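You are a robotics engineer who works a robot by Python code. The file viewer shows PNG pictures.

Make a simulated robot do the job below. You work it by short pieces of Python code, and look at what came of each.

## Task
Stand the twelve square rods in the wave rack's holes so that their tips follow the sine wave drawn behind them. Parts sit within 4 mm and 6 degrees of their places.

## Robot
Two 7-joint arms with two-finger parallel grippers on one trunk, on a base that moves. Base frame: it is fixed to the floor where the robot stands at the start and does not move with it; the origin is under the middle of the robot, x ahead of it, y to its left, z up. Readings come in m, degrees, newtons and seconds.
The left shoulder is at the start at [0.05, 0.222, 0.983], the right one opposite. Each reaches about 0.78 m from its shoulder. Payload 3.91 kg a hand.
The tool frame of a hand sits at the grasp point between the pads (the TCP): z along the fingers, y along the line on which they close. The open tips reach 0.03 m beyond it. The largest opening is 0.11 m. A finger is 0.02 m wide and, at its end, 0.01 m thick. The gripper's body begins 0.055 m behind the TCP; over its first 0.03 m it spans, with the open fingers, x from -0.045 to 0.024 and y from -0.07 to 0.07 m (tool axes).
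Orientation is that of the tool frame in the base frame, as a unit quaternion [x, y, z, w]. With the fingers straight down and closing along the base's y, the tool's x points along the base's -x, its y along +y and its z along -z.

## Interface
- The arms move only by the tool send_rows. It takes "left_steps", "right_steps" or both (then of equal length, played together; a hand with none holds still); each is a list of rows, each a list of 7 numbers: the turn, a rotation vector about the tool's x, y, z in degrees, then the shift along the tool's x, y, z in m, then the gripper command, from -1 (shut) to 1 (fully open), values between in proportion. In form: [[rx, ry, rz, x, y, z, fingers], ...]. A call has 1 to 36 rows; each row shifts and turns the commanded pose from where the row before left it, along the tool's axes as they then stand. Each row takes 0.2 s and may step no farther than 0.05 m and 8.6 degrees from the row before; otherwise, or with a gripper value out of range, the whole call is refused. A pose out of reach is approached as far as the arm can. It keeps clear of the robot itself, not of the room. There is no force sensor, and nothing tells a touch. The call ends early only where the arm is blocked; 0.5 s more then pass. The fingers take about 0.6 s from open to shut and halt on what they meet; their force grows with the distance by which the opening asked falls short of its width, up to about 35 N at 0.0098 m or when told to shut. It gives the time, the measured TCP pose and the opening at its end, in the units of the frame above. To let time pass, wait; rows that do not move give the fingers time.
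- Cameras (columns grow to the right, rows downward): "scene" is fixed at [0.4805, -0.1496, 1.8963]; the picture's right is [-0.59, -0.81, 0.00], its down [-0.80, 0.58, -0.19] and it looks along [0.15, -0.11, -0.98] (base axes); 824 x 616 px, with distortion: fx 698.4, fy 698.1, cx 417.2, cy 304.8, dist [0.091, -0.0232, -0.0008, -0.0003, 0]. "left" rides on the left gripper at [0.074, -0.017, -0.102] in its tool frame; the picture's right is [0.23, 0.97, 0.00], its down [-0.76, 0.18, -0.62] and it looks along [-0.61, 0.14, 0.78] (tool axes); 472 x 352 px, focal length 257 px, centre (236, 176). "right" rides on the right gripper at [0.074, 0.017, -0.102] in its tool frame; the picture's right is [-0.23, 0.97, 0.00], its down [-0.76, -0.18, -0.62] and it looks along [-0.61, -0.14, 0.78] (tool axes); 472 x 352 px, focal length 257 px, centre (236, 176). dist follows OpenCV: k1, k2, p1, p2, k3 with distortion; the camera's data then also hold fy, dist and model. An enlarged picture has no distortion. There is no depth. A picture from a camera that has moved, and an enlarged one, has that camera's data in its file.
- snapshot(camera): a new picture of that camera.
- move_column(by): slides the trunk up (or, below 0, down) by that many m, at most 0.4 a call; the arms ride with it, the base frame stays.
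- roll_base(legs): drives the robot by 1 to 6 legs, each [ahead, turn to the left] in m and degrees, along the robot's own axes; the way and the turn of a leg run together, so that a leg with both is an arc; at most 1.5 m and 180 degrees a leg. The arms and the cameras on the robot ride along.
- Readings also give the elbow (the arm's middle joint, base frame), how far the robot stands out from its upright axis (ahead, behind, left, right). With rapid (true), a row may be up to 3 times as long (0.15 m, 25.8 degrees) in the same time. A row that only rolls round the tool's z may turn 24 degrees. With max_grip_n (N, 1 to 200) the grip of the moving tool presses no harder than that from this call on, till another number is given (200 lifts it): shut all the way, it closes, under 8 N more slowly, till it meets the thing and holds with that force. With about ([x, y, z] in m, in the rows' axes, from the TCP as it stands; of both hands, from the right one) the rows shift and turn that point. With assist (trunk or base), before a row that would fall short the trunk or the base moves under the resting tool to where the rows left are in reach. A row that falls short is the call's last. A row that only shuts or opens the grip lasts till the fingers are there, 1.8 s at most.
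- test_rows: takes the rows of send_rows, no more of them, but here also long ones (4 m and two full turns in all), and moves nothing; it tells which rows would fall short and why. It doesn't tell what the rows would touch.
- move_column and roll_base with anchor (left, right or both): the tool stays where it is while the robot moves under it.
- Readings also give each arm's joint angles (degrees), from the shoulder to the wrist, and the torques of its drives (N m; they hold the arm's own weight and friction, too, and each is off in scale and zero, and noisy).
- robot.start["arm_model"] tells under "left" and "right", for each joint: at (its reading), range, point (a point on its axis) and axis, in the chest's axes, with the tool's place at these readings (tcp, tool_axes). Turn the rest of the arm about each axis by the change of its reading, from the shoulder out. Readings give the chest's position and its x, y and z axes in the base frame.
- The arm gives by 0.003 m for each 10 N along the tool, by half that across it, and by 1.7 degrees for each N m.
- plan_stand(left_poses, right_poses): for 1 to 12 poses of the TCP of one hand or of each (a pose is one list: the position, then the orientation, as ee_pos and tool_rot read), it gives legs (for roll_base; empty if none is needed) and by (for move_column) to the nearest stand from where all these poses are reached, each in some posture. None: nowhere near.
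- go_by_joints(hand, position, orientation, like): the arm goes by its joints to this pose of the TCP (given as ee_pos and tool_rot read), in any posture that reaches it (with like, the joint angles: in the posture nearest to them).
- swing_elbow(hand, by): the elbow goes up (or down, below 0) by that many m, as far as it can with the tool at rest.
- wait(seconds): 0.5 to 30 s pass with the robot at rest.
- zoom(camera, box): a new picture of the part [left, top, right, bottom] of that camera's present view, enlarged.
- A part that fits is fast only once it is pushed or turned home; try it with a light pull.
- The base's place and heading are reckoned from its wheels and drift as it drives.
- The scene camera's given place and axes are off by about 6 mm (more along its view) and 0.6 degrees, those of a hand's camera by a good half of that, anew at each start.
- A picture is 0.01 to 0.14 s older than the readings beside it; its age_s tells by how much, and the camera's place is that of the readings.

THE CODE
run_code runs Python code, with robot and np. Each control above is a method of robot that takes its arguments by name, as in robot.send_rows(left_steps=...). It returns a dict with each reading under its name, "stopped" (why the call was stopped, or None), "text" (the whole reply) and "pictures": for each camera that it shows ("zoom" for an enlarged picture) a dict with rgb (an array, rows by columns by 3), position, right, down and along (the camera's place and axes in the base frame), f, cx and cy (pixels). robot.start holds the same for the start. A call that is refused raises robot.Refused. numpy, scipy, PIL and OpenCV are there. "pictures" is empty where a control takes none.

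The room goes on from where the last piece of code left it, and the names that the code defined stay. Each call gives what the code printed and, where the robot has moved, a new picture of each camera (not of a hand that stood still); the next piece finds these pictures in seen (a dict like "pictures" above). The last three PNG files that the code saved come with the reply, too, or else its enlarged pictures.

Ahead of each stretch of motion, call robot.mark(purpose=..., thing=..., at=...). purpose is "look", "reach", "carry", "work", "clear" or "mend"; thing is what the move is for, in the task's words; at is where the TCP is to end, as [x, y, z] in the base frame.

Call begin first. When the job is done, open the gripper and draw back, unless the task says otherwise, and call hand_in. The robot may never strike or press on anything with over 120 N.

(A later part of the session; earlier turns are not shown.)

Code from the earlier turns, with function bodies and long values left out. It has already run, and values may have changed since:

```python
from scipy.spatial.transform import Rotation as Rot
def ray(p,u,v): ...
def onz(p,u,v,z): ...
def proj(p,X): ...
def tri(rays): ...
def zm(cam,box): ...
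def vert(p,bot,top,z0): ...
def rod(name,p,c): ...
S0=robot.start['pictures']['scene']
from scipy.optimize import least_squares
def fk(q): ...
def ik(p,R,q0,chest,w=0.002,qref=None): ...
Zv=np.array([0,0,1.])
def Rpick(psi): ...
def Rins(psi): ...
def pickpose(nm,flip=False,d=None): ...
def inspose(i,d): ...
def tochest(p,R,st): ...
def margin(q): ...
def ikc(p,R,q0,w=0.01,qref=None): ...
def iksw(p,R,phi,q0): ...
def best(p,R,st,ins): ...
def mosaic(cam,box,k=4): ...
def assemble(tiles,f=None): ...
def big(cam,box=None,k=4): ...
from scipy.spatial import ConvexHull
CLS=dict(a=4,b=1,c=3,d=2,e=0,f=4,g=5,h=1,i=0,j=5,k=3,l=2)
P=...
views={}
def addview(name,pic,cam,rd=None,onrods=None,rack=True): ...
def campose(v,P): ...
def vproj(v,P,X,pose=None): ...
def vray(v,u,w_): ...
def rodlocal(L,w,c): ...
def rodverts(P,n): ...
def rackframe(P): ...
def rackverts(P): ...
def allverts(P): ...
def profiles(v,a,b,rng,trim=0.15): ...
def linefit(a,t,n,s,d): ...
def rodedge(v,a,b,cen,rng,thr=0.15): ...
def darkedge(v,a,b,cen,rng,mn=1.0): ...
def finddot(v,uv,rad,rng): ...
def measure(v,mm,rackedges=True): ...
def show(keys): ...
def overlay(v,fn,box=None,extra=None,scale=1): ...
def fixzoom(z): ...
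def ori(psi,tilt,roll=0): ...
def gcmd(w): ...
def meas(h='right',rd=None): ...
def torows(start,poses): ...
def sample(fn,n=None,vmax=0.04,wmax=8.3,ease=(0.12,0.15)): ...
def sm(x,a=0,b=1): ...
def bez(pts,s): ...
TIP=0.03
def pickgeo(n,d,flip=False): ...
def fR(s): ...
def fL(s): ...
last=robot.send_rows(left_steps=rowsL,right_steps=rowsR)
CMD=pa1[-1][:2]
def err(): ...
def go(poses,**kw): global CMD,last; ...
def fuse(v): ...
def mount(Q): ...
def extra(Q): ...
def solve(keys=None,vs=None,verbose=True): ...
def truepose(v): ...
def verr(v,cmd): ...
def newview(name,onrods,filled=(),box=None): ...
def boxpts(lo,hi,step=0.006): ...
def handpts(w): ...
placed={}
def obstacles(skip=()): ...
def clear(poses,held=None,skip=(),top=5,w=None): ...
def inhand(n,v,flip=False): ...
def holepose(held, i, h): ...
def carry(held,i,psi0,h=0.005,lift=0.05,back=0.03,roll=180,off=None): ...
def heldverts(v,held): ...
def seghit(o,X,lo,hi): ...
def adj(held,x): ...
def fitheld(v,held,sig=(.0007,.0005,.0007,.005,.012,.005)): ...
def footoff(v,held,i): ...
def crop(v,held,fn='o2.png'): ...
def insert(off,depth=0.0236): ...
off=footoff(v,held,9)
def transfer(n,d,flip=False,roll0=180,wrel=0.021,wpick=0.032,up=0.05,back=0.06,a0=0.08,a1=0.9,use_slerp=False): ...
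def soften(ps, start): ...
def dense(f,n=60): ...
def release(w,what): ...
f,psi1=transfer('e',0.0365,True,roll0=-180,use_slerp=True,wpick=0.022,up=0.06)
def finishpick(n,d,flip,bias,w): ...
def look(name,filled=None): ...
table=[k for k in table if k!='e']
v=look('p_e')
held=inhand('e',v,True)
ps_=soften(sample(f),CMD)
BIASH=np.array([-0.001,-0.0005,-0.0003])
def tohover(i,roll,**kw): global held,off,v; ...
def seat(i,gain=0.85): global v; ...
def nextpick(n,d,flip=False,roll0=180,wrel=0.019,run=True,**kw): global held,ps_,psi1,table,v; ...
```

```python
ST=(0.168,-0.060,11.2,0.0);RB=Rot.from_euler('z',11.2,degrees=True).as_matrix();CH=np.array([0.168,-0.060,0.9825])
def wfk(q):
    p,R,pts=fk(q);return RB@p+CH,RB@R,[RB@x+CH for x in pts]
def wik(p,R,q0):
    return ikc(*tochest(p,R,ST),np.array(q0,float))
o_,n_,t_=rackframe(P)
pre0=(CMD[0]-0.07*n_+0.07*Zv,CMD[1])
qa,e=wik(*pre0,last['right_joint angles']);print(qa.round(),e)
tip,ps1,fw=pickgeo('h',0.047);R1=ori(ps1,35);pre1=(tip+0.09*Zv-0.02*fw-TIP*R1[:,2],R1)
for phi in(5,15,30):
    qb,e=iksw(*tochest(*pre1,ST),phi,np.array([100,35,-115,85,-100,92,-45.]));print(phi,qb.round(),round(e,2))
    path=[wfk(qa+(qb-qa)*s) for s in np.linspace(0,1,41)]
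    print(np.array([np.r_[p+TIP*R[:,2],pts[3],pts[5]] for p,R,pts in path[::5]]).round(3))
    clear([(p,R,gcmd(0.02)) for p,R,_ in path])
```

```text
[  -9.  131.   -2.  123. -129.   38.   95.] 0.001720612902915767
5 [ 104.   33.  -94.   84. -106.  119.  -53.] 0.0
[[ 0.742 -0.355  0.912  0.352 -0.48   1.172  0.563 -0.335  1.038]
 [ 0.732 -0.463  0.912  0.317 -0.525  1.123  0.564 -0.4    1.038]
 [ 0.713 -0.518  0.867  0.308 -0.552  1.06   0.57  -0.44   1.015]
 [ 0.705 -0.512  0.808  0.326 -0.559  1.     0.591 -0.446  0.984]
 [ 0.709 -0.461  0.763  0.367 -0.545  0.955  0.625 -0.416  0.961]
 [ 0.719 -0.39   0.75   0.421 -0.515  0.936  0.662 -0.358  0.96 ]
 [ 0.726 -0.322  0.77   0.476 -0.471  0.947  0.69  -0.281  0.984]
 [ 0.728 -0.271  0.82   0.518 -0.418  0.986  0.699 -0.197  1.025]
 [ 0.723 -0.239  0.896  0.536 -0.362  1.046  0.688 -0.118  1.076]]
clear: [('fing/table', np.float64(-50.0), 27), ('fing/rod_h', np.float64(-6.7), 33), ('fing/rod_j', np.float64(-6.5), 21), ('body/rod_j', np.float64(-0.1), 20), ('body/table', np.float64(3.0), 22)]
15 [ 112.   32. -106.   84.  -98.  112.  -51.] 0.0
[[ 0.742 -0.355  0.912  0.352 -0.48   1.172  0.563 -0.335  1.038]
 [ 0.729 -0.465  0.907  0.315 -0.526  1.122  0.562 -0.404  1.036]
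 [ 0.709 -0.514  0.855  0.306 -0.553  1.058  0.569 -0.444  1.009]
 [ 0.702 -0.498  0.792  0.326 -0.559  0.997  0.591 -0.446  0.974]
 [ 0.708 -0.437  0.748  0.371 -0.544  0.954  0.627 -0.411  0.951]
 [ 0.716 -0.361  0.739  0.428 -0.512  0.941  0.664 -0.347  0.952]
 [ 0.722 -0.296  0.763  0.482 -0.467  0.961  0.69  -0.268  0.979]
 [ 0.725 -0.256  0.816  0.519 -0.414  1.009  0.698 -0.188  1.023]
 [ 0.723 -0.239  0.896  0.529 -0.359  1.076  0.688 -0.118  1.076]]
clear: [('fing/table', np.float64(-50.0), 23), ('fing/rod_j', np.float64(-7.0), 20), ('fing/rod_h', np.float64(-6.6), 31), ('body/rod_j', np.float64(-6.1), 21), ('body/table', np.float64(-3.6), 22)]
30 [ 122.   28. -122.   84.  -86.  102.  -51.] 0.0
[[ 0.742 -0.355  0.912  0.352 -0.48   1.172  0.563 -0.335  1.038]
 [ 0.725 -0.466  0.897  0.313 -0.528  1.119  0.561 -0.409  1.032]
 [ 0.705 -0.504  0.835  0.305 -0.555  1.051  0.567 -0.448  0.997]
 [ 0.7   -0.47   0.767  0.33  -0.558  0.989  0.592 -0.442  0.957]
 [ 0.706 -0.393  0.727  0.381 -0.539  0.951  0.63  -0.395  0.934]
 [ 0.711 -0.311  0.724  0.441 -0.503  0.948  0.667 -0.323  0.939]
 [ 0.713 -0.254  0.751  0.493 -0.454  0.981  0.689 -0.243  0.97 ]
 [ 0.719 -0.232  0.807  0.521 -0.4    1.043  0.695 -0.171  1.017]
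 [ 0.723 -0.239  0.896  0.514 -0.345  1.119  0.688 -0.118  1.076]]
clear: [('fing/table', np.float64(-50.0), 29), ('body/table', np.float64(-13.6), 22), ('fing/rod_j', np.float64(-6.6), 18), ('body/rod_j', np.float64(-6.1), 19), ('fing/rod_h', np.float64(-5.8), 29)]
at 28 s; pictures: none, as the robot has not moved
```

```python
nextpick('h',0.047,True,roll0=-180,run=False,wpick=0.026,use_slerp=True)
nextpick('h',0.047,True,roll0=-180,run=False,wpick=0.026)
tip,ps1,fw=pickgeo('h',0.047,True);R1=ori(ps1,35)
q,e=wik(tip-TIP*R1[:,2],R1,[-40,120,30,70,-40,80,90]);print(q.round(),e,[x.round(3) for x in wfk(q)[2][3:]])
```

```text
clear: [('body/board', np.float64(-1.0), 57), ('fing/hole9', np.float64(1.8), 0), ('fing/table', np.float64(2.4), 59), ('fing/hole10', np.float64(2.8), 0), ('fing/rod_h', np.float64(5.0), 59), ('fing/rack', np.float64(5.9), 0), ('cam/rack', np.float64(13.7), 59)]
17 psi 106.3 every row is in reach
clear: [('body/board', np.float64(-1.0), 57), ('fing/hole9', np.float64(1.8), 0), ('fing/table', np.float64(2.4), 59), ('fing/hole10', np.float64(2.8), 0), ('fing/rod_h', np.float64(5.0), 59), ('fing/rack', np.float64(5.9), 0), ('cam/rack', np.float64(13.7), 59)]
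19 psi 106.3 every row is in reach
[-66. 132.  41.  58. -24.  81.  75.] 0.0023203391987660035 [array([ 0.494, -0.439,  1.054]), array([ 0.587, -0.441,  1.039]), array([ 0.773, -0.411,  0.986]), array([ 0.764, -0.38 ,  0.941])]
at 28 s; pictures: scene
```

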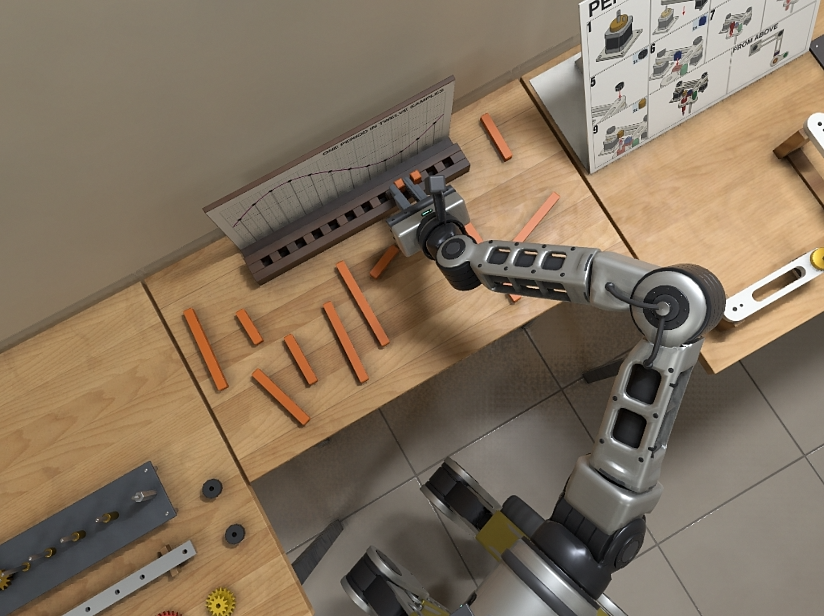

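```python
def scenepic(box,k=None):
    z=fixzoom(zm('scene',box)) if k is None else big('scene',box,k)
    v=dict(pic=z,cam='scene',rods=[],rack=True,obs=[],pts=[],name='tmp')
    R=np.stack([z['right'],z['down'],z['along']],1);U,_,Vt=np.linalg.svd(R);v['R']=U@Vt;v['p']=np.array(z['position'])
    v['img']=z['rgb'].astype(np.float32);v['mask']=np.zeros(z['rgb'].shape[:2],np.uint8);return v
def boxedges(lo,hi,p,R):
    C=np.array([[x,y,z] for x in(lo[0],hi[0]) for y in(lo[1],hi[1]) for z in(lo[2],hi[2])])@R.T+p
    return [(C[i],C[j]) for i in range(8) for j in range(i) if bin(i^j).count('1')==1]
sv=scenepic([360,150,540,300]);p,R=truepose(v)
E=boxedges([-.045,-.07,-.085],[.024,.07,-.055],p,R)+boxedges([-.06,-.06,-.14],[.04,.06,-.085],p,R)
W=p-0.19*R[:,2];a=np.linspace(0,2*np.pi,40);Cc=W+0.05*(np.cos(a)[:,None]*sv['R'][:,0]+np.sin(a)[:,None]*sv['R'][:,1]);E+=list(zip(Cc,Cc[1:]))
overlay(sv,'o1.png',extra=E)
```

```text
at 28 s; pictures: o1.png
```

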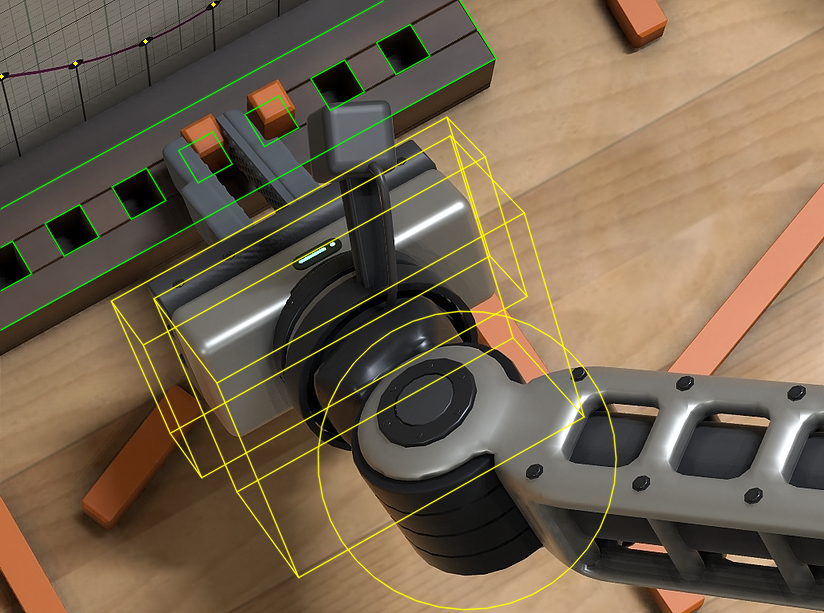

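```python
a=np.linspace(0,2*np.pi,30)
cyl=np.vstack([np.c_[0.043*np.cos(a),0.043*np.sin(a),np.full(30,z)] for z in np.linspace(-.16,-.11,6)])
sph=np.random.default_rng(0).normal(size=(500,3));sph=0.053*sph/np.linalg.norm(sph,axis=1)[:,None]+[0,0,-.19]
FIX={'body':np.vstack([boxpts([-.045,-.07,-.085],[.024,.07,-.055],.01),boxpts([-.055,-.06,-.11],[.03,.06,-.085],.012)]),'wrist':np.vstack([cyl,sph]),'cam':boxpts([.062,-.004,-.138],[.108,.04,-.092],.01)}
nextpick('h',0.047,True,roll0=-180,wpick=0.026,use_slerp=True)
```

```text
clear: [('fing/hole9', np.float64(1.8), 0), ('fing/table', np.float64(2.4), 59), ('fing/hole10', np.float64(2.8), 0), ('fing/rod_h', np.float64(5.0), 59), ('fing/rack', np.float64(5.9), 0), ('cam/rack', np.float64(16.5), 59), ('body/hole9', np.float64(18.1), 59)]
17 psi 106.3 every row is in reach
t 28.7 stop None err [-1.  -0.1  0.3] [-0.09  0.01 -0.19] w 0.0188 q [-35.4, 127.1, 12.6, 107.5, -140.7, 36.1, 100.4] chest z 0.9819
t 33.6 stop None err [-0.9 -0.5 -1.9] [0.07 0.28 0.15] w 0.0133 q [-63.3, 134.7, 32.6, 57.2, -17.1, 80.2, 72.1] chest z 0.9824
fit [('p_h', 23, 0, 0.44)]
seen pose error [-0.41 -0.21 -1.88] [0.09 0.33 0.17]
in hand: centre [-14.04   0.31  39.02] axis [ 0.8173  0.003  -0.5762] pitch 35.18 tip height 0.0063
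held edges [(4, 12)] res [-0.  0.] adj mm [0. 0. 0.] deg [ 0.    0.01 -0.  ]
at 34 s; pictures: scene, right, o2.png
```

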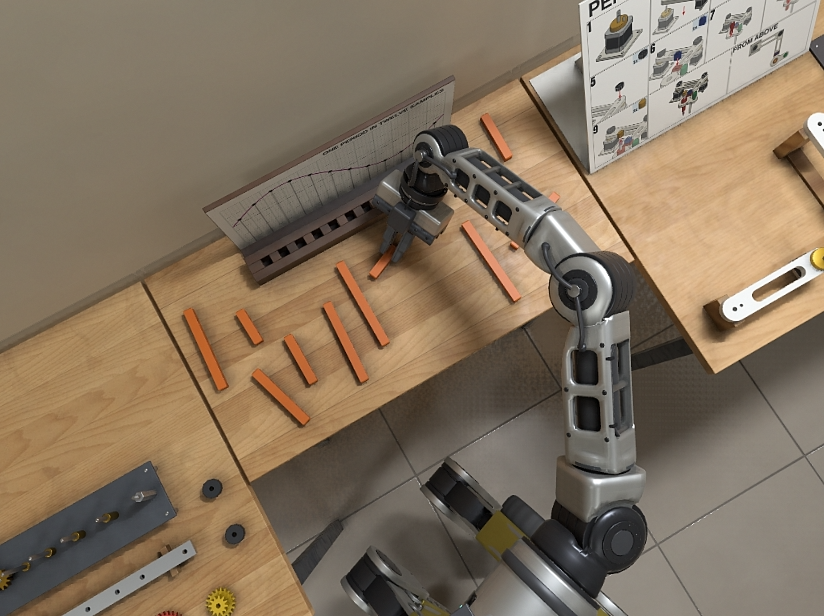

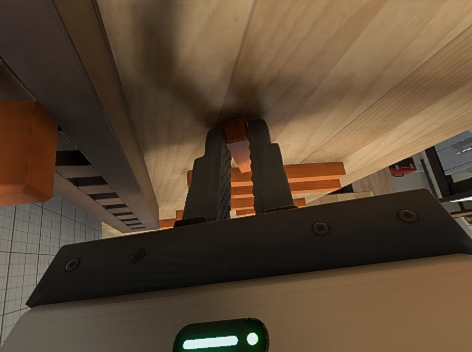

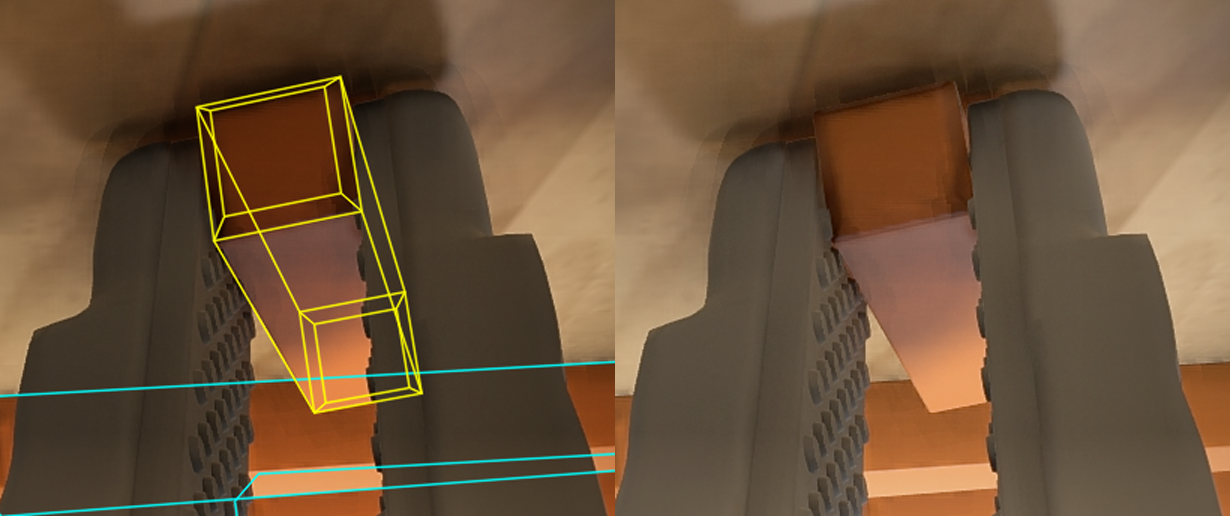

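```python
HT=0.0082;BIASH=np.array([-0.001,0.0001,-0.0005])
tohover(10,-180)
```

```text
clear: [('held/rack', np.float64(5.5), 56), ('held/hole10', np.float64(7.1), 46), ('fing/hole10', np.float64(23.6), 56), ('held/table', np.float64(25.8), 0), ('wrist/board', np.float64(25.8), 0), ('fing/table', np.float64(26.3), 0)]
t 37.7 stop None err [-1.7  1.8 -0.5] [ 0.1   0.09 -0.08] w 0.0132 q [-28.7, 107.4, 21.4, 104.4, -126.2, 41.9, 65.4] chest z 0.9856
fit [('h_h', 26, 6, 0.2)]
seen pose error [-0.37  0.84 -1.62] [0.16 0.1  0.  ]
foot (ahead,right,up) mm [ 0.41 -0.98  3.83] lean about (n,t,z) [ 0.15 -0.12  0.  ]
held edges [(15, 14), (5, 4), (4, 12), (12, 15)] res [-0.5  0.5 -0.1  0.1 -0.3  0.5 -0.1  0. ] adj mm [-0.06 -0.02 -0.18] deg [ 0.05  0.1  -0.05]
foot (ahead,right,up) mm [ 0.29 -0.97  3.77] lean about (n,t,z) [ 0.1  -0.02  0.05]
at 38 s; pictures: scene, right, o2.png
```

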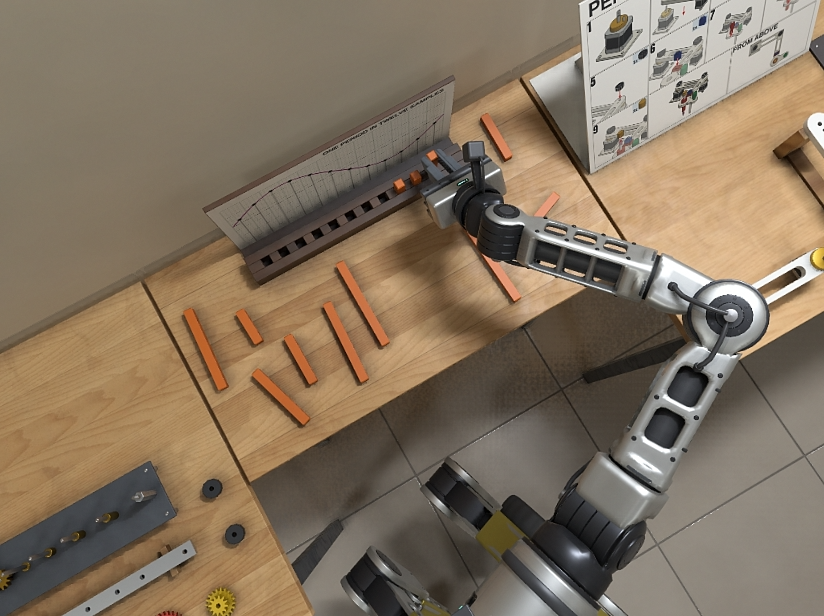

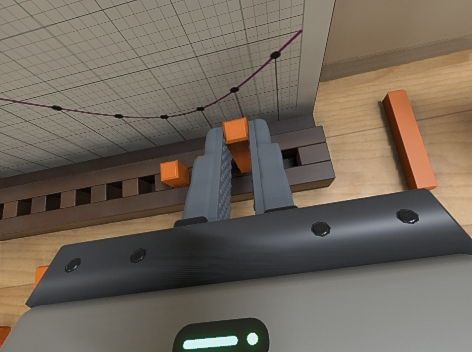

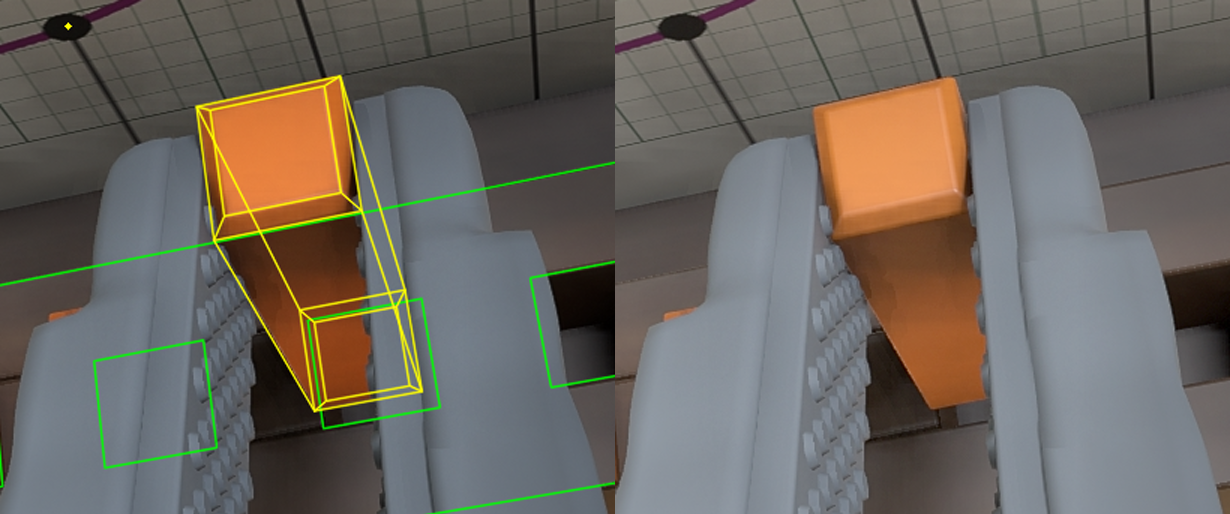

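```python
seat(10,0.75);placed[10]='h'
# poster's left edge from the scene and the earlier right-hand picture
vs=views['s'];vS0=dict(vs,pic=S0)
def sray(u,w_):
    o,d=ray(S0,u,w_);p,R=campose(vs,P);return p,R@(vs['R'].T@d)
def hitz(r_,z):return r_[0]+r_[1]*(z-r_[0][2])/r_[1][2]
A=hitz(sray(590,172),0.80);print('foot',A.round(3),hitz(vray(views['r0'],256,366),0.80).round(3),'base back',hitz(sray(527,82),0.80).round(3))
o1,d1=sray(590,172);_,d2=sray(579,0);n1=np.cross(d1,d2)
o2,e1=vray(views['r0'],256,366);_,e2=vray(views['r0'],15,1040);n2=np.cross(e1,e2)
dd=np.cross(n1,n2);dd/=dd[2];print('edge direction',dd.round(3),(A+0.3*dd).round(3))
print(P['rod_l'],P['rod_k'])
```

```text
t 39.3 stop None err [-1.1  0.1 -1.3] [0.31 0.08 0.02] w 0.0132 q [-32.7, 106.4, 21.4, 104.6, -131.7, 39.7, 69.8] chest z 0.9856
fit [('s_h', 23, 6, 0.22)]
seen pose error [-0.96 -0.01 -1.12] [0.33 0.09 0.13]
held edges [(15, 14), (12, 15)] res [-0.3  0.3  0.  -0. ] adj mm [-0.    0.01 -0.  ] deg [ 0.04 -0.   -0.02]
foot (ahead,right,up) mm [ -0.43   0.45 -23.11] lean about (n,t,z) [ 0.25 -0.03  0.22]
[10.36, 10.5, 5.71, -1.65, -0.61, 0.23, -0.1]
foot [ 0.655 -0.638  0.8  ] [ 0.652 -0.635  0.8  ] base back [ 0.843 -0.653  0.8  ]
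edge direction [ 0.502 -0.012  1.   ] [ 0.806 -0.642  1.1  ]
[ 0.79429358 -0.54860244 -0.14538557] [ 0.64279302 -0.51154657 -1.32745146]
at 39 s; pictures: scene, right, o2.png
```

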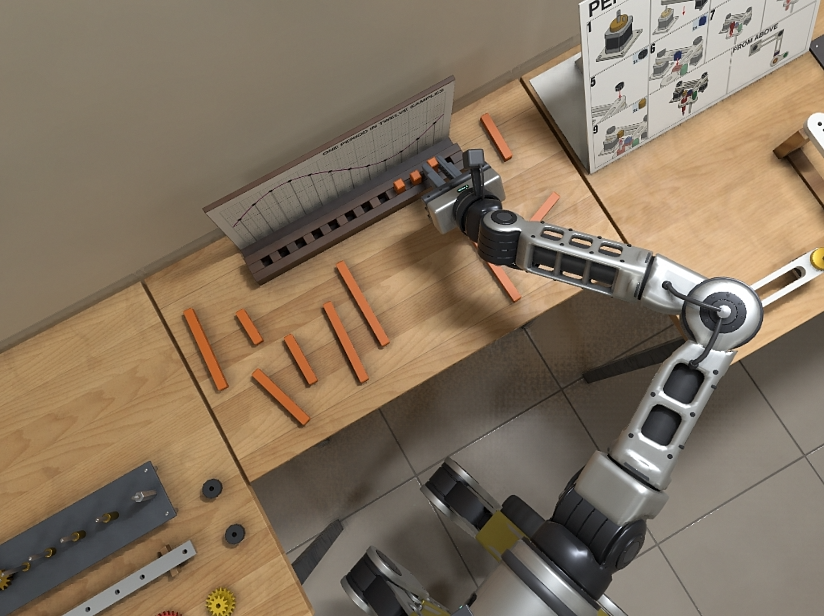

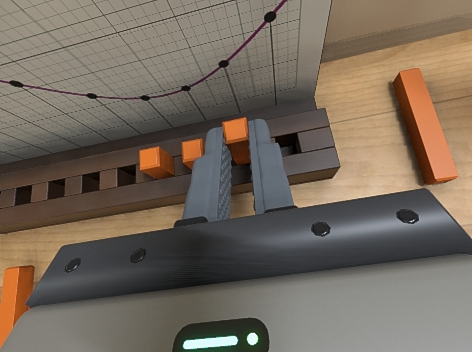

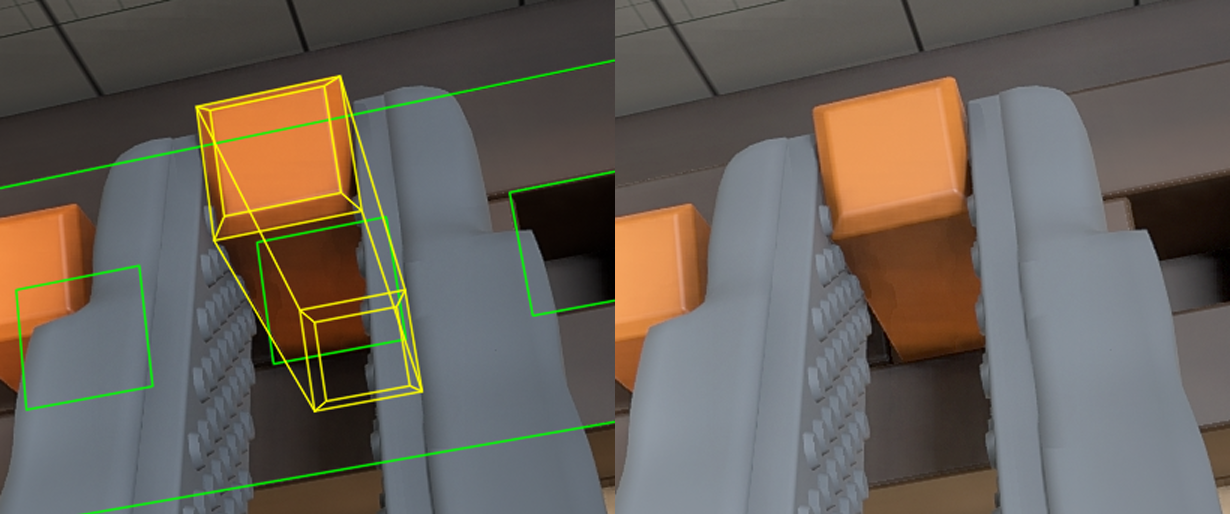

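```python
_obst=obstacles
def obstacles(skip=()):
    O=_obst(skip);O['poster']=(np.array([0.80,-0.833,1.0]),np.eye(3),np.array([.15,.2,.25]));return O
nextpick('l',0.068,run=False,wpick=0.028)
```

```text
clear: [('fing/hole11', np.float64(1.6), 2), ('fing/table', np.float64(2.9), 59), ('fing/hole10', np.float64(4.4), 0), ('fing/rod_l', np.float64(6.7), 56), ('fing/rack', np.float64(17.1), 0), ('body/poster', np.float64(20.6), 59), ('cam/rod_k', np.float64(33.7), 59)]
25 psi -8.3 every row is in reach
at 39 s; pictures: scene
```

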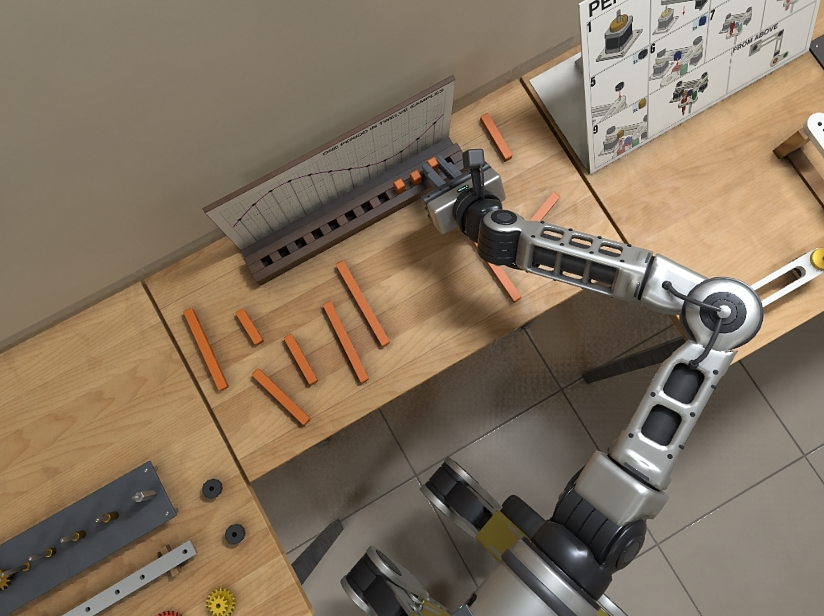

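```python
nextpick('l',0.068,wrel=0.021,wpick=0.028)
```

```text
clear: [('fing/hole11', np.float64(2.6), 2), ('fing/table', np.float64(2.9), 59), ('fing/hole10', np.float64(3.4), 0), ('fing/rod_l', np.float64(6.7), 56), ('fing/rack', np.float64(17.1), 0), ('body/poster', np.float64(20.6), 59), ('fing/hole9', np.float64(33.4), 0)]
25 psi -8.3 every row is in reach
t 40.5 stop None err [-1.2 -0.4 -1.3] [0.06 0.2  0.02] w 0.021 q [-32.7, 106.6, 21.4, 104.5, -131.6, 39.9, 69.6] chest z 0.9856
t 47.0 stop None err [-2.1  1.9 -0.1] [-0.13  0.1  -0.01] w 0.0131 q [-24.8, 101.1, 14.7, 84.0, -91.6, 47.7, -157.7] chest z 0.9828
fit [('p_l', 3, 0, 0.63)]
seen pose error [-1.74  0.4  -0.27] [-0.14  0.07 -0.12]
in hand: centre [-20.52  -0.23  45.94] axis [ 0.8196 -0.0021 -0.5729] pitch 34.95 tip height 0.0083
held edges [(15, 14), (14, 6), (4, 12), (12, 15)] res [ 0.3 -0.4  0.8 -0.7 -0.  -0.3 -1.2  2.2] adj mm [ 0.13 -0.12  0.15] deg [ 0.07  0.27 -0.09]
at 47 s; pictures: scene, right, o2.png
```

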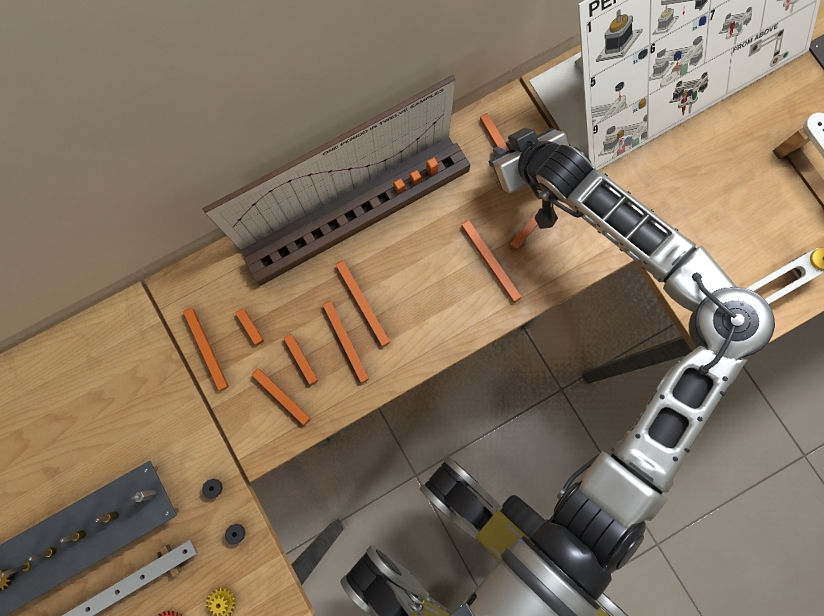

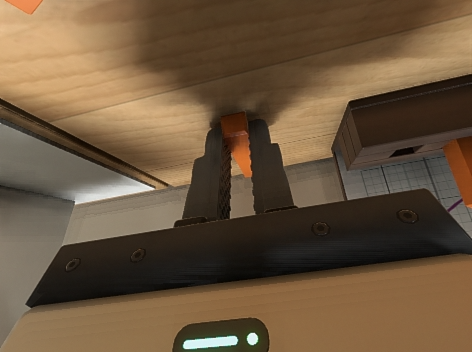

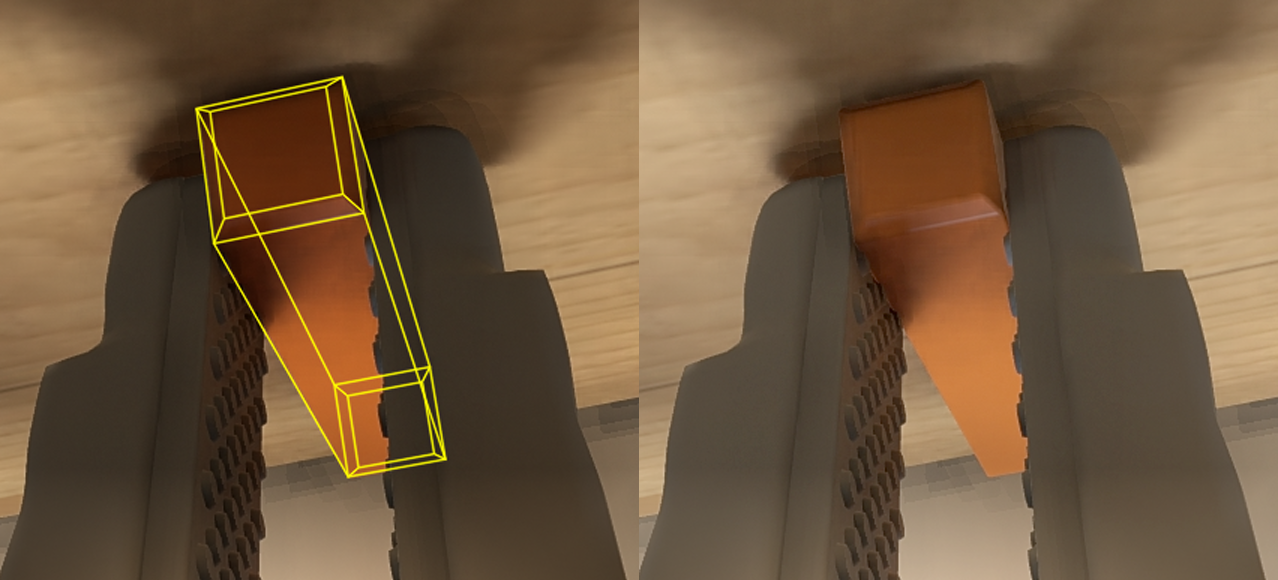

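```python
def tohover(i,roll,run=True,**kw):
    global held,off,v,ps_
    f=carry(held,i,psi1,roll=roll,off=BIASH,**kw);ps_=soften(sample(f),CMD);D=dense(f,80)
    c=clear(D[4:],held,top=6);c2=clear(D[6:70],held,top=3)
    if c[0][1][0]<0.0035 or c2[0][1][0]<0.010 or not run: print('not run',robot.test_rows(right_steps=torows(CMD,ps_))['text']);return
    robot.mark(purpose='carry',thing='%.0f mm square rod to hole %d of the wave rack'%(held['L']*1000,i+1),at=holepose(held,i,-0.024)[0].round(4).tolist())
    if not go(ps_):return
    v=look('h_'+held['n']);footoff(v,held,i);held=fitheld(v,held);off=footoff(v,held,i);crop(v,held)
tohover(11,180,back=0.04)
```

```text
clear: [('held/rack', np.float64(5.5), 75), ('held/hole11', np.float64(16.2), 75), ('body/poster', np.float64(16.3), 8), ('held/table', np.float64(29.1), 0), ('fing/hole11', np.float64(30.8), 75), ('fing/table', np.float64(31.6), 0)]
clear: [('body/poster', np.float64(16.3), 6), ('held/rack', np.float64(21.1), 63), ('held/hole11', np.float64(21.6), 63)]
t 52.4 stop None err [-1.   2.  -0.7] [-0.3  -0.07 -0.04] w 0.013 q [-18.5, 102.5, 17.5, 102.6, -120.0, 44.2, 53.0] chest z 0.9836
fit [('h_l', 20, 6, 0.23)]
seen pose error [-0.99  0.28 -0.1 ] [-0.21  0.01  0.05]
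foot (ahead,right,up) mm [0.01 0.12 5.4 ] lean about (n,t,z) [-0.21  0.01  0.05]
held edges [(15, 14), (14, 6), (4, 12), (12, 15)] res [-0.1 -0.   0.5 -0.6  0.2 -0.6  0.4 -0.1] adj mm [-0.07 -0.07  0.05] deg [ 0.01  0.09 -0.07]
foot (ahead,right,up) mm [0.13 0.1  5.34] lean about (n,t,z) [-0.28  0.1   0.07]
at 52 s; pictures: scene, right, o2.png
```

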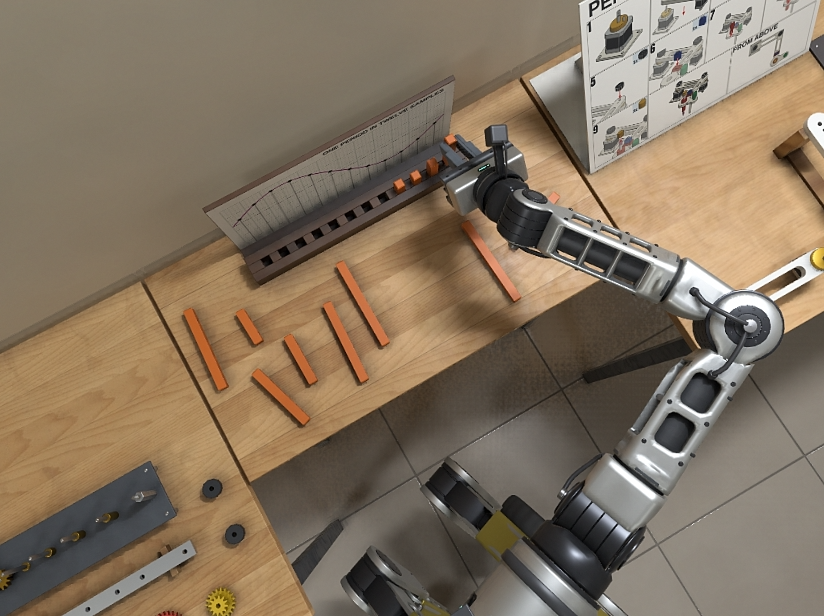

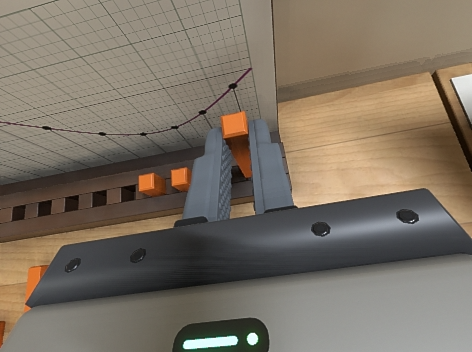

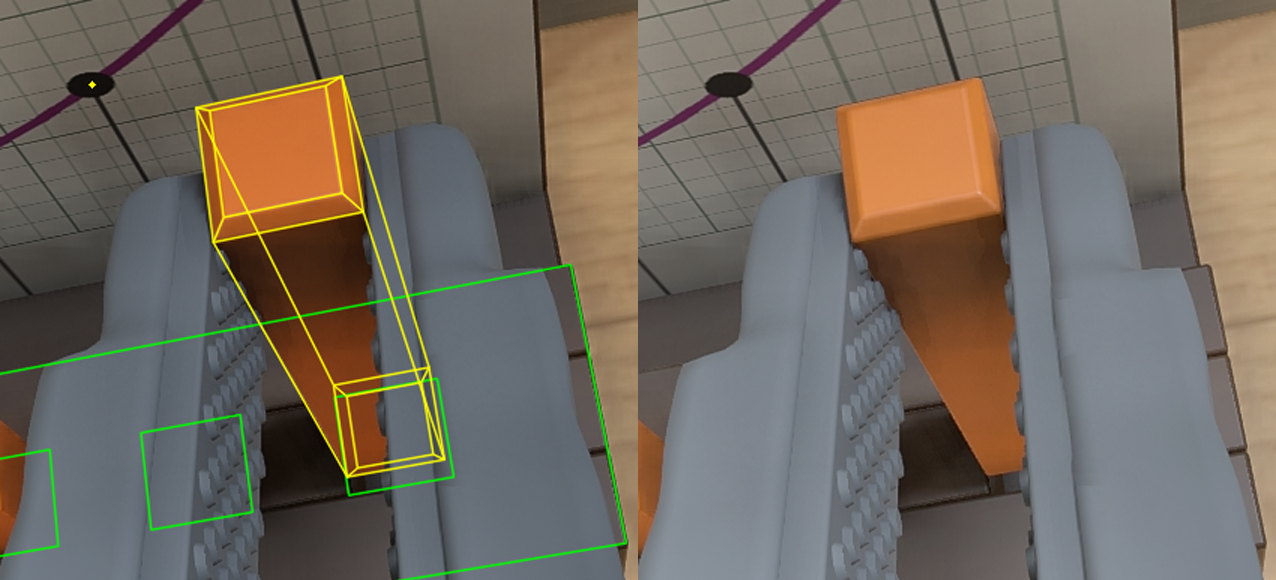

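```python
import inspect
def fitheld(v,held,sig=(.0007,.0005,.0007,.005,.012,.005)):
    mp,mR=mount(P);pic=v['pic'];Vl=rodlocal(held['L'],0.0139,0.0015);w2=0.0069
    def U_(h,X=None):
        c=((Vl@h['R'].T+h['c'] if X is None else X)-mp)@mR;return c[:,:2]/c[:,2:]*pic['f']+[pic['cx'],pic['cy']]
    v2=dict(v,mask=np.zeros_like(v['mask']));x=np.zeros(6)
    for rng in(9,4):
        h=adj(held,x);X=Vl@h['R'].T+h['c'];U=U_(h);hv=ConvexHull(U).vertices;ob=[]
        for i,j in zip(hv,np.roll(hv,-1)):
            s=np.linspace(0,1,81);Y=X[i]+s[:,None]*(X[j]-X[i]);m=0.0 if {i,j}=={4,5} else 0.001
            hid=seghit(mp,Y,np.array([-.0115,w2-m,-.06]),np.array([.0115,.03,.031]))|seghit(mp,Y,np.array([-.0115,-.03,-.06]),np.array([.0115,-w2+.0010,.031]))
            runs=np.split(np.arange(81),np.where(np.diff(hid.astype(int)))[0]+1)
            for r_ in runs:
                if hid[r_[0]]:continue
                a,b=U_(h,Y[[r_[0],r_[-1]]])
                if np.linalg.norm(a-b)<7:continue
                e=rodedge(v2,a,b,U.mean(0),rng,thr=0.2)
                if e is not None:ob.append((i,j,e))
        def res(x):
            U=U_(adj(held,x/1000));o=[]
            for i,j,e in ob:
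                t=(U[j]-U[i])/np.linalg.norm(U[j]-U[i]);d=e-U[i];o+=list(d[:,0]*t[1]-d[:,1]*t[0])
            return np.r_[np.array(o)/0.8,x/1000/np.array(sig)]
        s=least_squares(res,x*1000,loss='soft_l1',f_scale=2);x=s.x/1000
    print('held edges',[(int(i),int(j)) for i,j,e in ob],'res',(s.fun[:-6]*0.8).round(1),'adj mm',(x[:3]*1000).round(2),'deg',np.degrees(x[3:]).round(2))
    return adj(held,x)
held=fitheld(v,held);off=footoff(v,held,11)
seat(11,0.8);placed[11]='l'
f,ps1=transfer('b',0.047,back=0.08)
q=np.array(last['right_joint angles']);E_=wfk(np.array([0,90,0,90,0,0,0.]))[2][3];print('elbow at the outward line',E_.round(3))
for s in(0.05,0.1,0.15,0.2,0.25,0.3):
    p,R,_=f(s);q,e=wik(p,R,q);W=p-0.19*R[:,2];print(s,(p+TIP*R[:,2]).round(3),W.round(3),np.linalg.norm(W-E_).round(3),q.round())
```

```text
held edges [(15, 14), (14, 6), (5, 4), (4, 12), (12, 15)] res [-0.  -0.1  0.5 -0.5 -0.1  0.1  0.2 -0.6  0.4 -0.1] adj mm [-0.04  0.01 -0.02] deg [ 0.   -0.08 -0.03]
foot (ahead,right,up) mm [0.05 0.14 5.3 ] lean about (n,t,z) [-0.31  0.03  0.07]
t 54.0 stop None err [-1.4  0.5  0.4] [-0.25 -0.07 -0.14] w 0.013 q [-22.1, 101.3, 16.7, 103.4, -125.5, 41.5, 57.4] chest z 0.9836
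fit [('s_l', 16, 6, 0.27)]
seen pose error [-1.78 -0.1  -0.4 ] [-0.25  0.04  0.01]
held edges [(15, 14), (14, 6), (4, 12), (12, 15)] res [-0.1  0.1  0.6 -0.6 -0.4  0.5  0.2 -0.3] adj mm [ 0.04 -0.    0.04] deg [-0.01  0.09 -0.05]
foot (ahead,right,up) mm [ -0.67   0.6  -23.86] lean about (n,t,z) [-0.4   0.09  0.01]
[8.54, 13.65, 6.34, -1.05, -0.42, -0.52, 0.02]
elbow at the outward line [ 0.338 -0.556  0.982]
0.05 [ 0.782 -0.449  0.887] [ 0.603 -0.429  1.013] 0.296 [ -16.   94.   19.  107. -125.   50.   51.]
0.1 [ 0.765 -0.444  0.896] [ 0.586 -0.424  1.022] 0.284 [ -14.   88.   23.  111. -126.   57.   44.]
0.15 [ 0.751 -0.435  0.903] [ 0.573 -0.415  1.031] 0.278 [ -13.   85.   26.  115. -126.   63.   35.]
0.2 [ 0.74  -0.421  0.908] [ 0.563 -0.402  1.038] 0.279 [ -13.   85.   28.  118. -125.   66.   28.]
0.25 [ 0.731 -0.402  0.911] [ 0.558 -0.383  1.046] 0.287 [ -14.   89.   27.  120. -123.   67.   22.]
0.3 [ 0.724 -0.377  0.911] [ 0.557 -0.36   1.053] 0.303 [ -15.   96.   27.  122. -120.   67.   17.]
at 54 s; pictures: scene, right, o2.png
```

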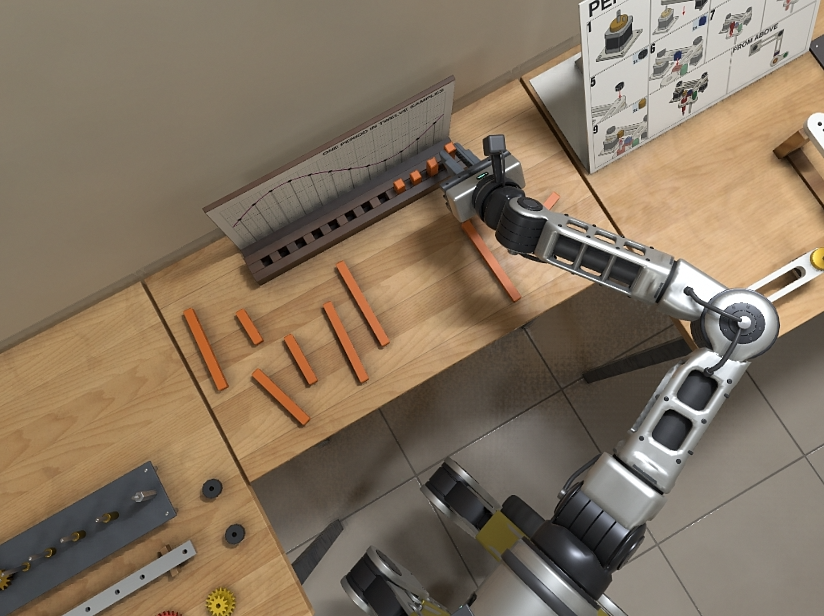

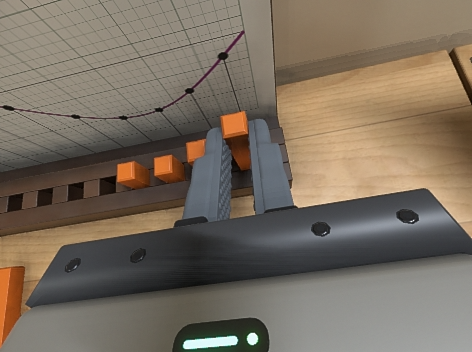

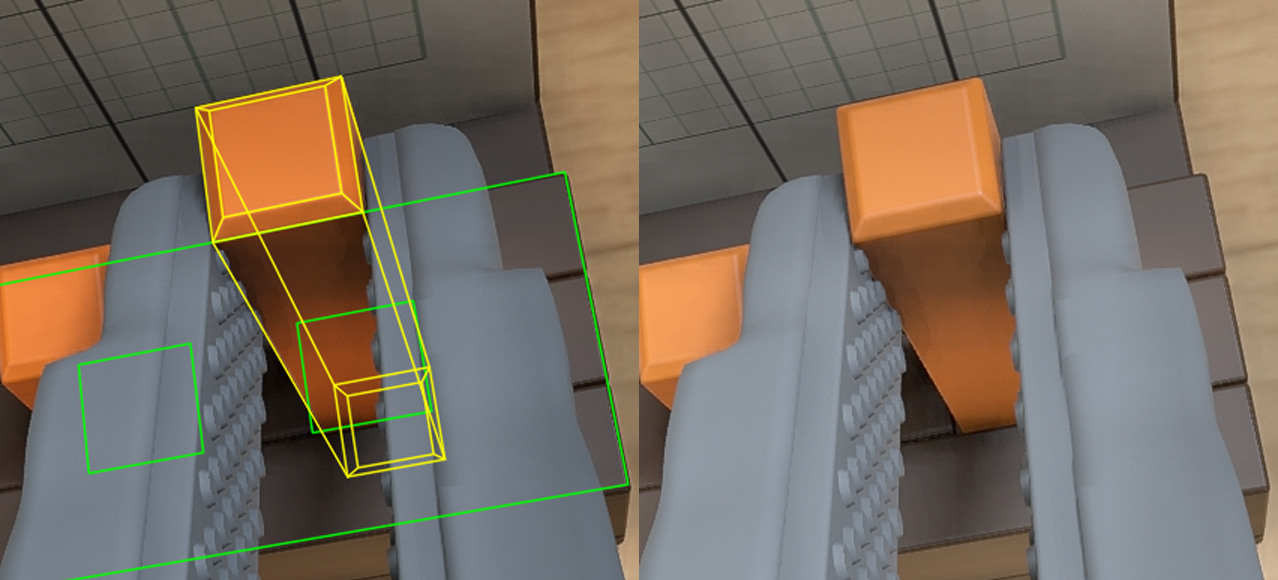

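```python
nextpick('b',0.047,run=False,wpick=0.028,back=0.08)
nextpick('b',0.047,run=False,wpick=0.028,back=0.11)
f,ps1=transfer('b',0.047,back=0.08,wrel=0.022,wpick=0.028,up=0.06)
qa=np.array(last['right_joint angles'])
for s in np.linspace(0,0.13,5):qa,e=wik(*f(s)[:2],qa)
print(qa.round())
for s1,phi in[(0.3,10),(0.4,10),(0.45,15),(0.55,15)]:
    qb,e=iksw(*tochest(*f(s1)[:2],ST),phi,np.array([90,60,-90,115,-125,65,0.]))
    path=[wfk(qa+(qb-qa)*s) for s in np.linspace(0,1,21)];T=np.array([p+TIP*R[:,2] for p,R,_ in path])
    print(s1,phi,qb.round(),round(e,2),'tip z min',T[:,2].min().round(3),'x max',T[:,0].max().round(3),'y',T[:,1].min().round(3),T[-1].round(3),'elbow z',min(x[2][3][2] for x in path).round(3))
    clear([(p,R,gcmd(0.022)) for p,R,_ in path],top=3)
```

```text
clear: [('fing/hole12', np.float64(2.5), 0), ('fing/table', np.float64(2.9), 59), ('fing/hole11', np.float64(3.7), 0), ('fing/rod_b', np.float64(6.8), 56), ('fing/rod_d', np.float64(13.1), 59), ('fing/rod_c', np.float64(23.1), 59), ('cam/rod_c', np.float64(32.6), 59)]
26 psi -3.6 right hand would fall short: row 20, 21, 22, 23, 24, 25 (row 20: joint 1, 2 at its end (1 is at the shoulder); short by 0.013 m and 5.0 degrees; another posture of the arm reaches the last pose; with assist the robot looks for a place from which the rows are in reach)
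clear: [('fing/hole12', np.float64(2.5), 0), ('fing/table', np.float64(2.9), 59), ('fing/hole11', np.float64(3.7), 0), ('fing/rod_b', np.float64(6.8), 56), ('fing/rod_d', np.float64(13.1), 59), ('fing/rod_c', np.float64(23.1), 59), ('cam/rod_c', np.float64(32.6), 59)]
26 psi -3.6 right hand would fall short: row 20, 21, 22, 23, 24, 25 (row 20: joint 1, 2 at its end (1 is at the shoulder); short by 0.011 m and 4.0 degrees; another posture of the arm reaches the last pose; with assist the robot looks for a place from which the rows are in reach)
[ -12.   85.   24.  114. -126.   61.   38.]
0.3 10 [  -1.  105.    7.  122. -117.   58.   22.] 0.0 tip z min 0.9 x max 0.756 y -0.439 [ 0.724 -0.377  0.912] elbow z 0.963
clear: [('fing/hole12', np.float64(37.8), 0), ('fing/hole11', np.float64(52.0), 0), ('fing/hole10', np.float64(65.9), 0)]
0.4 10 [ 147.   71. -137.  122. -112.   69.    3.] 0.0 tip z min 0.875 x max 0.756 y -0.439 [ 0.718 -0.314  0.909] elbow z 0.948
clear: [('fing/hole12', np.float64(35.0), 2), ('fing/hole11', np.float64(43.9), 4), ('fing/hole10', np.float64(51.8), 5)]
0.45 15 [ 141.   63. -132.  120. -108.   70.   -6.] 0.0 tip z min 0.863 x max 0.756 y -0.439 [ 0.719 -0.277  0.906] elbow z 0.938
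clear: [('fing/hole12', np.float64(34.5), 2), ('fing/hole11', np.float64(40.3), 4), ('fing/hole9', np.float64(45.9), 6)]
0.55 15 [ 124.   51. -114.  114. -105.   77.  -27.] 0.0 tip z min 0.842 x max 0.756 y -0.439 [ 0.724 -0.202  0.896] elbow z 0.918
clear: [('fing/rod_g', np.float64(23.1), 11), ('fing/table', np.float64(32.4), 9), ('fing/hole12', np.float64(34.3), 1)]
at 54 s; pictures: scene
```

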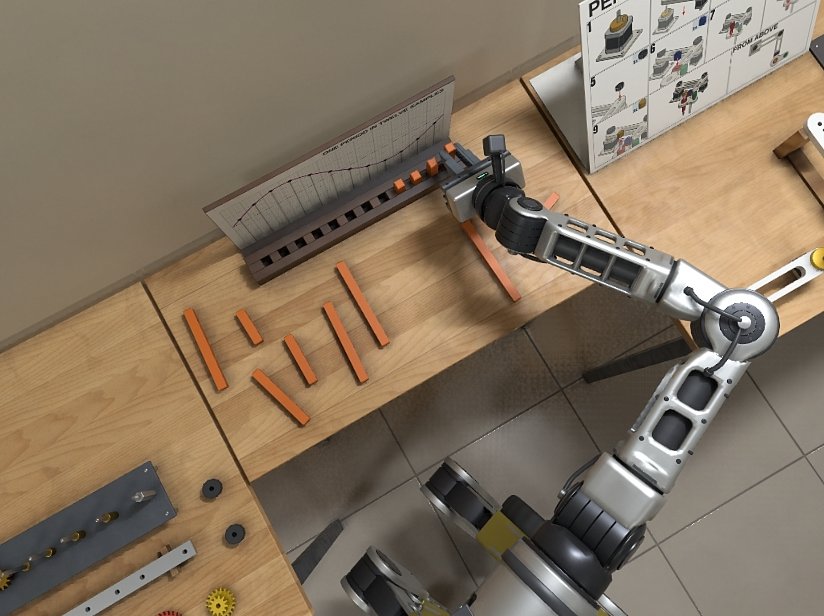

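```python
def ikj1(p,R,j1,q0):
    p,R=tochest(p,R,ST)
    def g(q):
        Pp,Rr,_=fk(q);return np.r_[(Pp-p)*1000,Rot.from_matrix(Rr@R.T).as_rotvec()*300,q[0]-j1]
    r=least_squares(g,q0);return r.x,np.linalg.norm(r.fun)
s1=0.40;qb,e=ikj1(*f(s1)[:2],80,np.array([80,75,-70,120,-120,70,0.]))
path=[wfk(qa+(qb-qa)*s) for s in np.linspace(0,1,21)];T=np.array([p+TIP*R[:,2] for p,R,_ in path])
print(qb.round(),e,T[:,2].min(),T[:,0].max(),min(x[2][3][2] for x in path),path[-1][2][3]);clear([(p,R,gcmd(0.022)) for p,R,_ in path],top=3)
assert e<0.1 and T[:,2].min()>0.875
release(0.022,'86 mm square rod in hole 12')
robot.mark(purpose='clear',thing='86 mm square rod in hole 12',at=f(0.13)[0].round(4).tolist())
ps_=sample(lambda s:f(0.13*s),n=4);go(ps_)
tip,_,fw=pickgeo('b',0.047);robot.mark(purpose='reach',thing='61 mm square rod',at=f(1)[0].round(4).tolist())
p1,R1,_=f(s1)
last=robot.go_by_joints(hand='right',position=p1.tolist(),orientation=Rot.from_matrix(R1).as_quat().tolist(),like=qb.tolist());print(last['text'])
CMD=(p1,R1);print(err())
```

```text
[  80.   74.  -61.  122. -121.   87.   -7.] 2.5704227094890555e-12 0.8844027547154163 0.7564028369277057 0.9439337241660145 [ 0.41146915 -0.52524696  0.975138  ]
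clear: [('fing/hole12', np.float64(37.8), 0), ('fing/hole11', np.float64(52.0), 0), ('fing/hole10', np.float64(63.4), 4)]
t 54.5 stop None err [-1.4  0.5  0.2] [-0.25 -0.07 -0.14] w 0.0218 q [-22.1, 101.3, 16.7, 103.3, -125.5, 41.5, 57.4] chest z 0.9836
t 55.8 stop None err [-2.5 -0.3 -0.3] [-0.12 -0.01 -0.18] w 0.0218 q [-7.7, 84.0, 20.5, 114.0, -127.0, 62.3, 37.7] chest z 0.9836
time: 59.3
left_ee_pos: [0.4808, 0.3195, 1.1306]
left_tool_rot: [-0.43, 0.903, -0.001, 0.002]
left_width: 0.1101
left_joint angles: [156.8, 44.6, -125.4, 78.5, -50.1, 114.8, -111.9]
left_joint torques: [7.9, -5.47, 4.58, -3.58, 0.0, -0.02, 0.03]
left_elbow: [0.2293, 0.3784, 1.1877]
right_ee_pos: [0.6985, -0.311, 0.9317]
right_tool_rot: [0.799, 0.468, 0.307, 0.221]
right_width: 0.0218
right_joint angles: [74.8, 73.2, -55.4, 122.3, -122.4, 87.9, -6.7]
right_joint torques: [9.33, 3.23, 5.73, -0.36, -0.45, -0.55, -0.04]
right_elbow: [0.4143, -0.5269, 0.9716]
trunk travel left (down, up): [-0.225, 0.257]
robot x, y, heading: [0.1688, -0.0604, 11.2]
stands out: [0.507, 0.293, 0.491, 0.571]
chest position: [0.1679, -0.0602, 0.9858]
chest axes: [[0.9808, 0.1948, 0.0], [-0.1948, 0.9808, 0.0], [0.0, 0.0, 1.0]]
(array([0.9, 0.7, 0.4]), array([ 0.22, -0.28, -0.18]))
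at 59 s; pictures: scene, right
```

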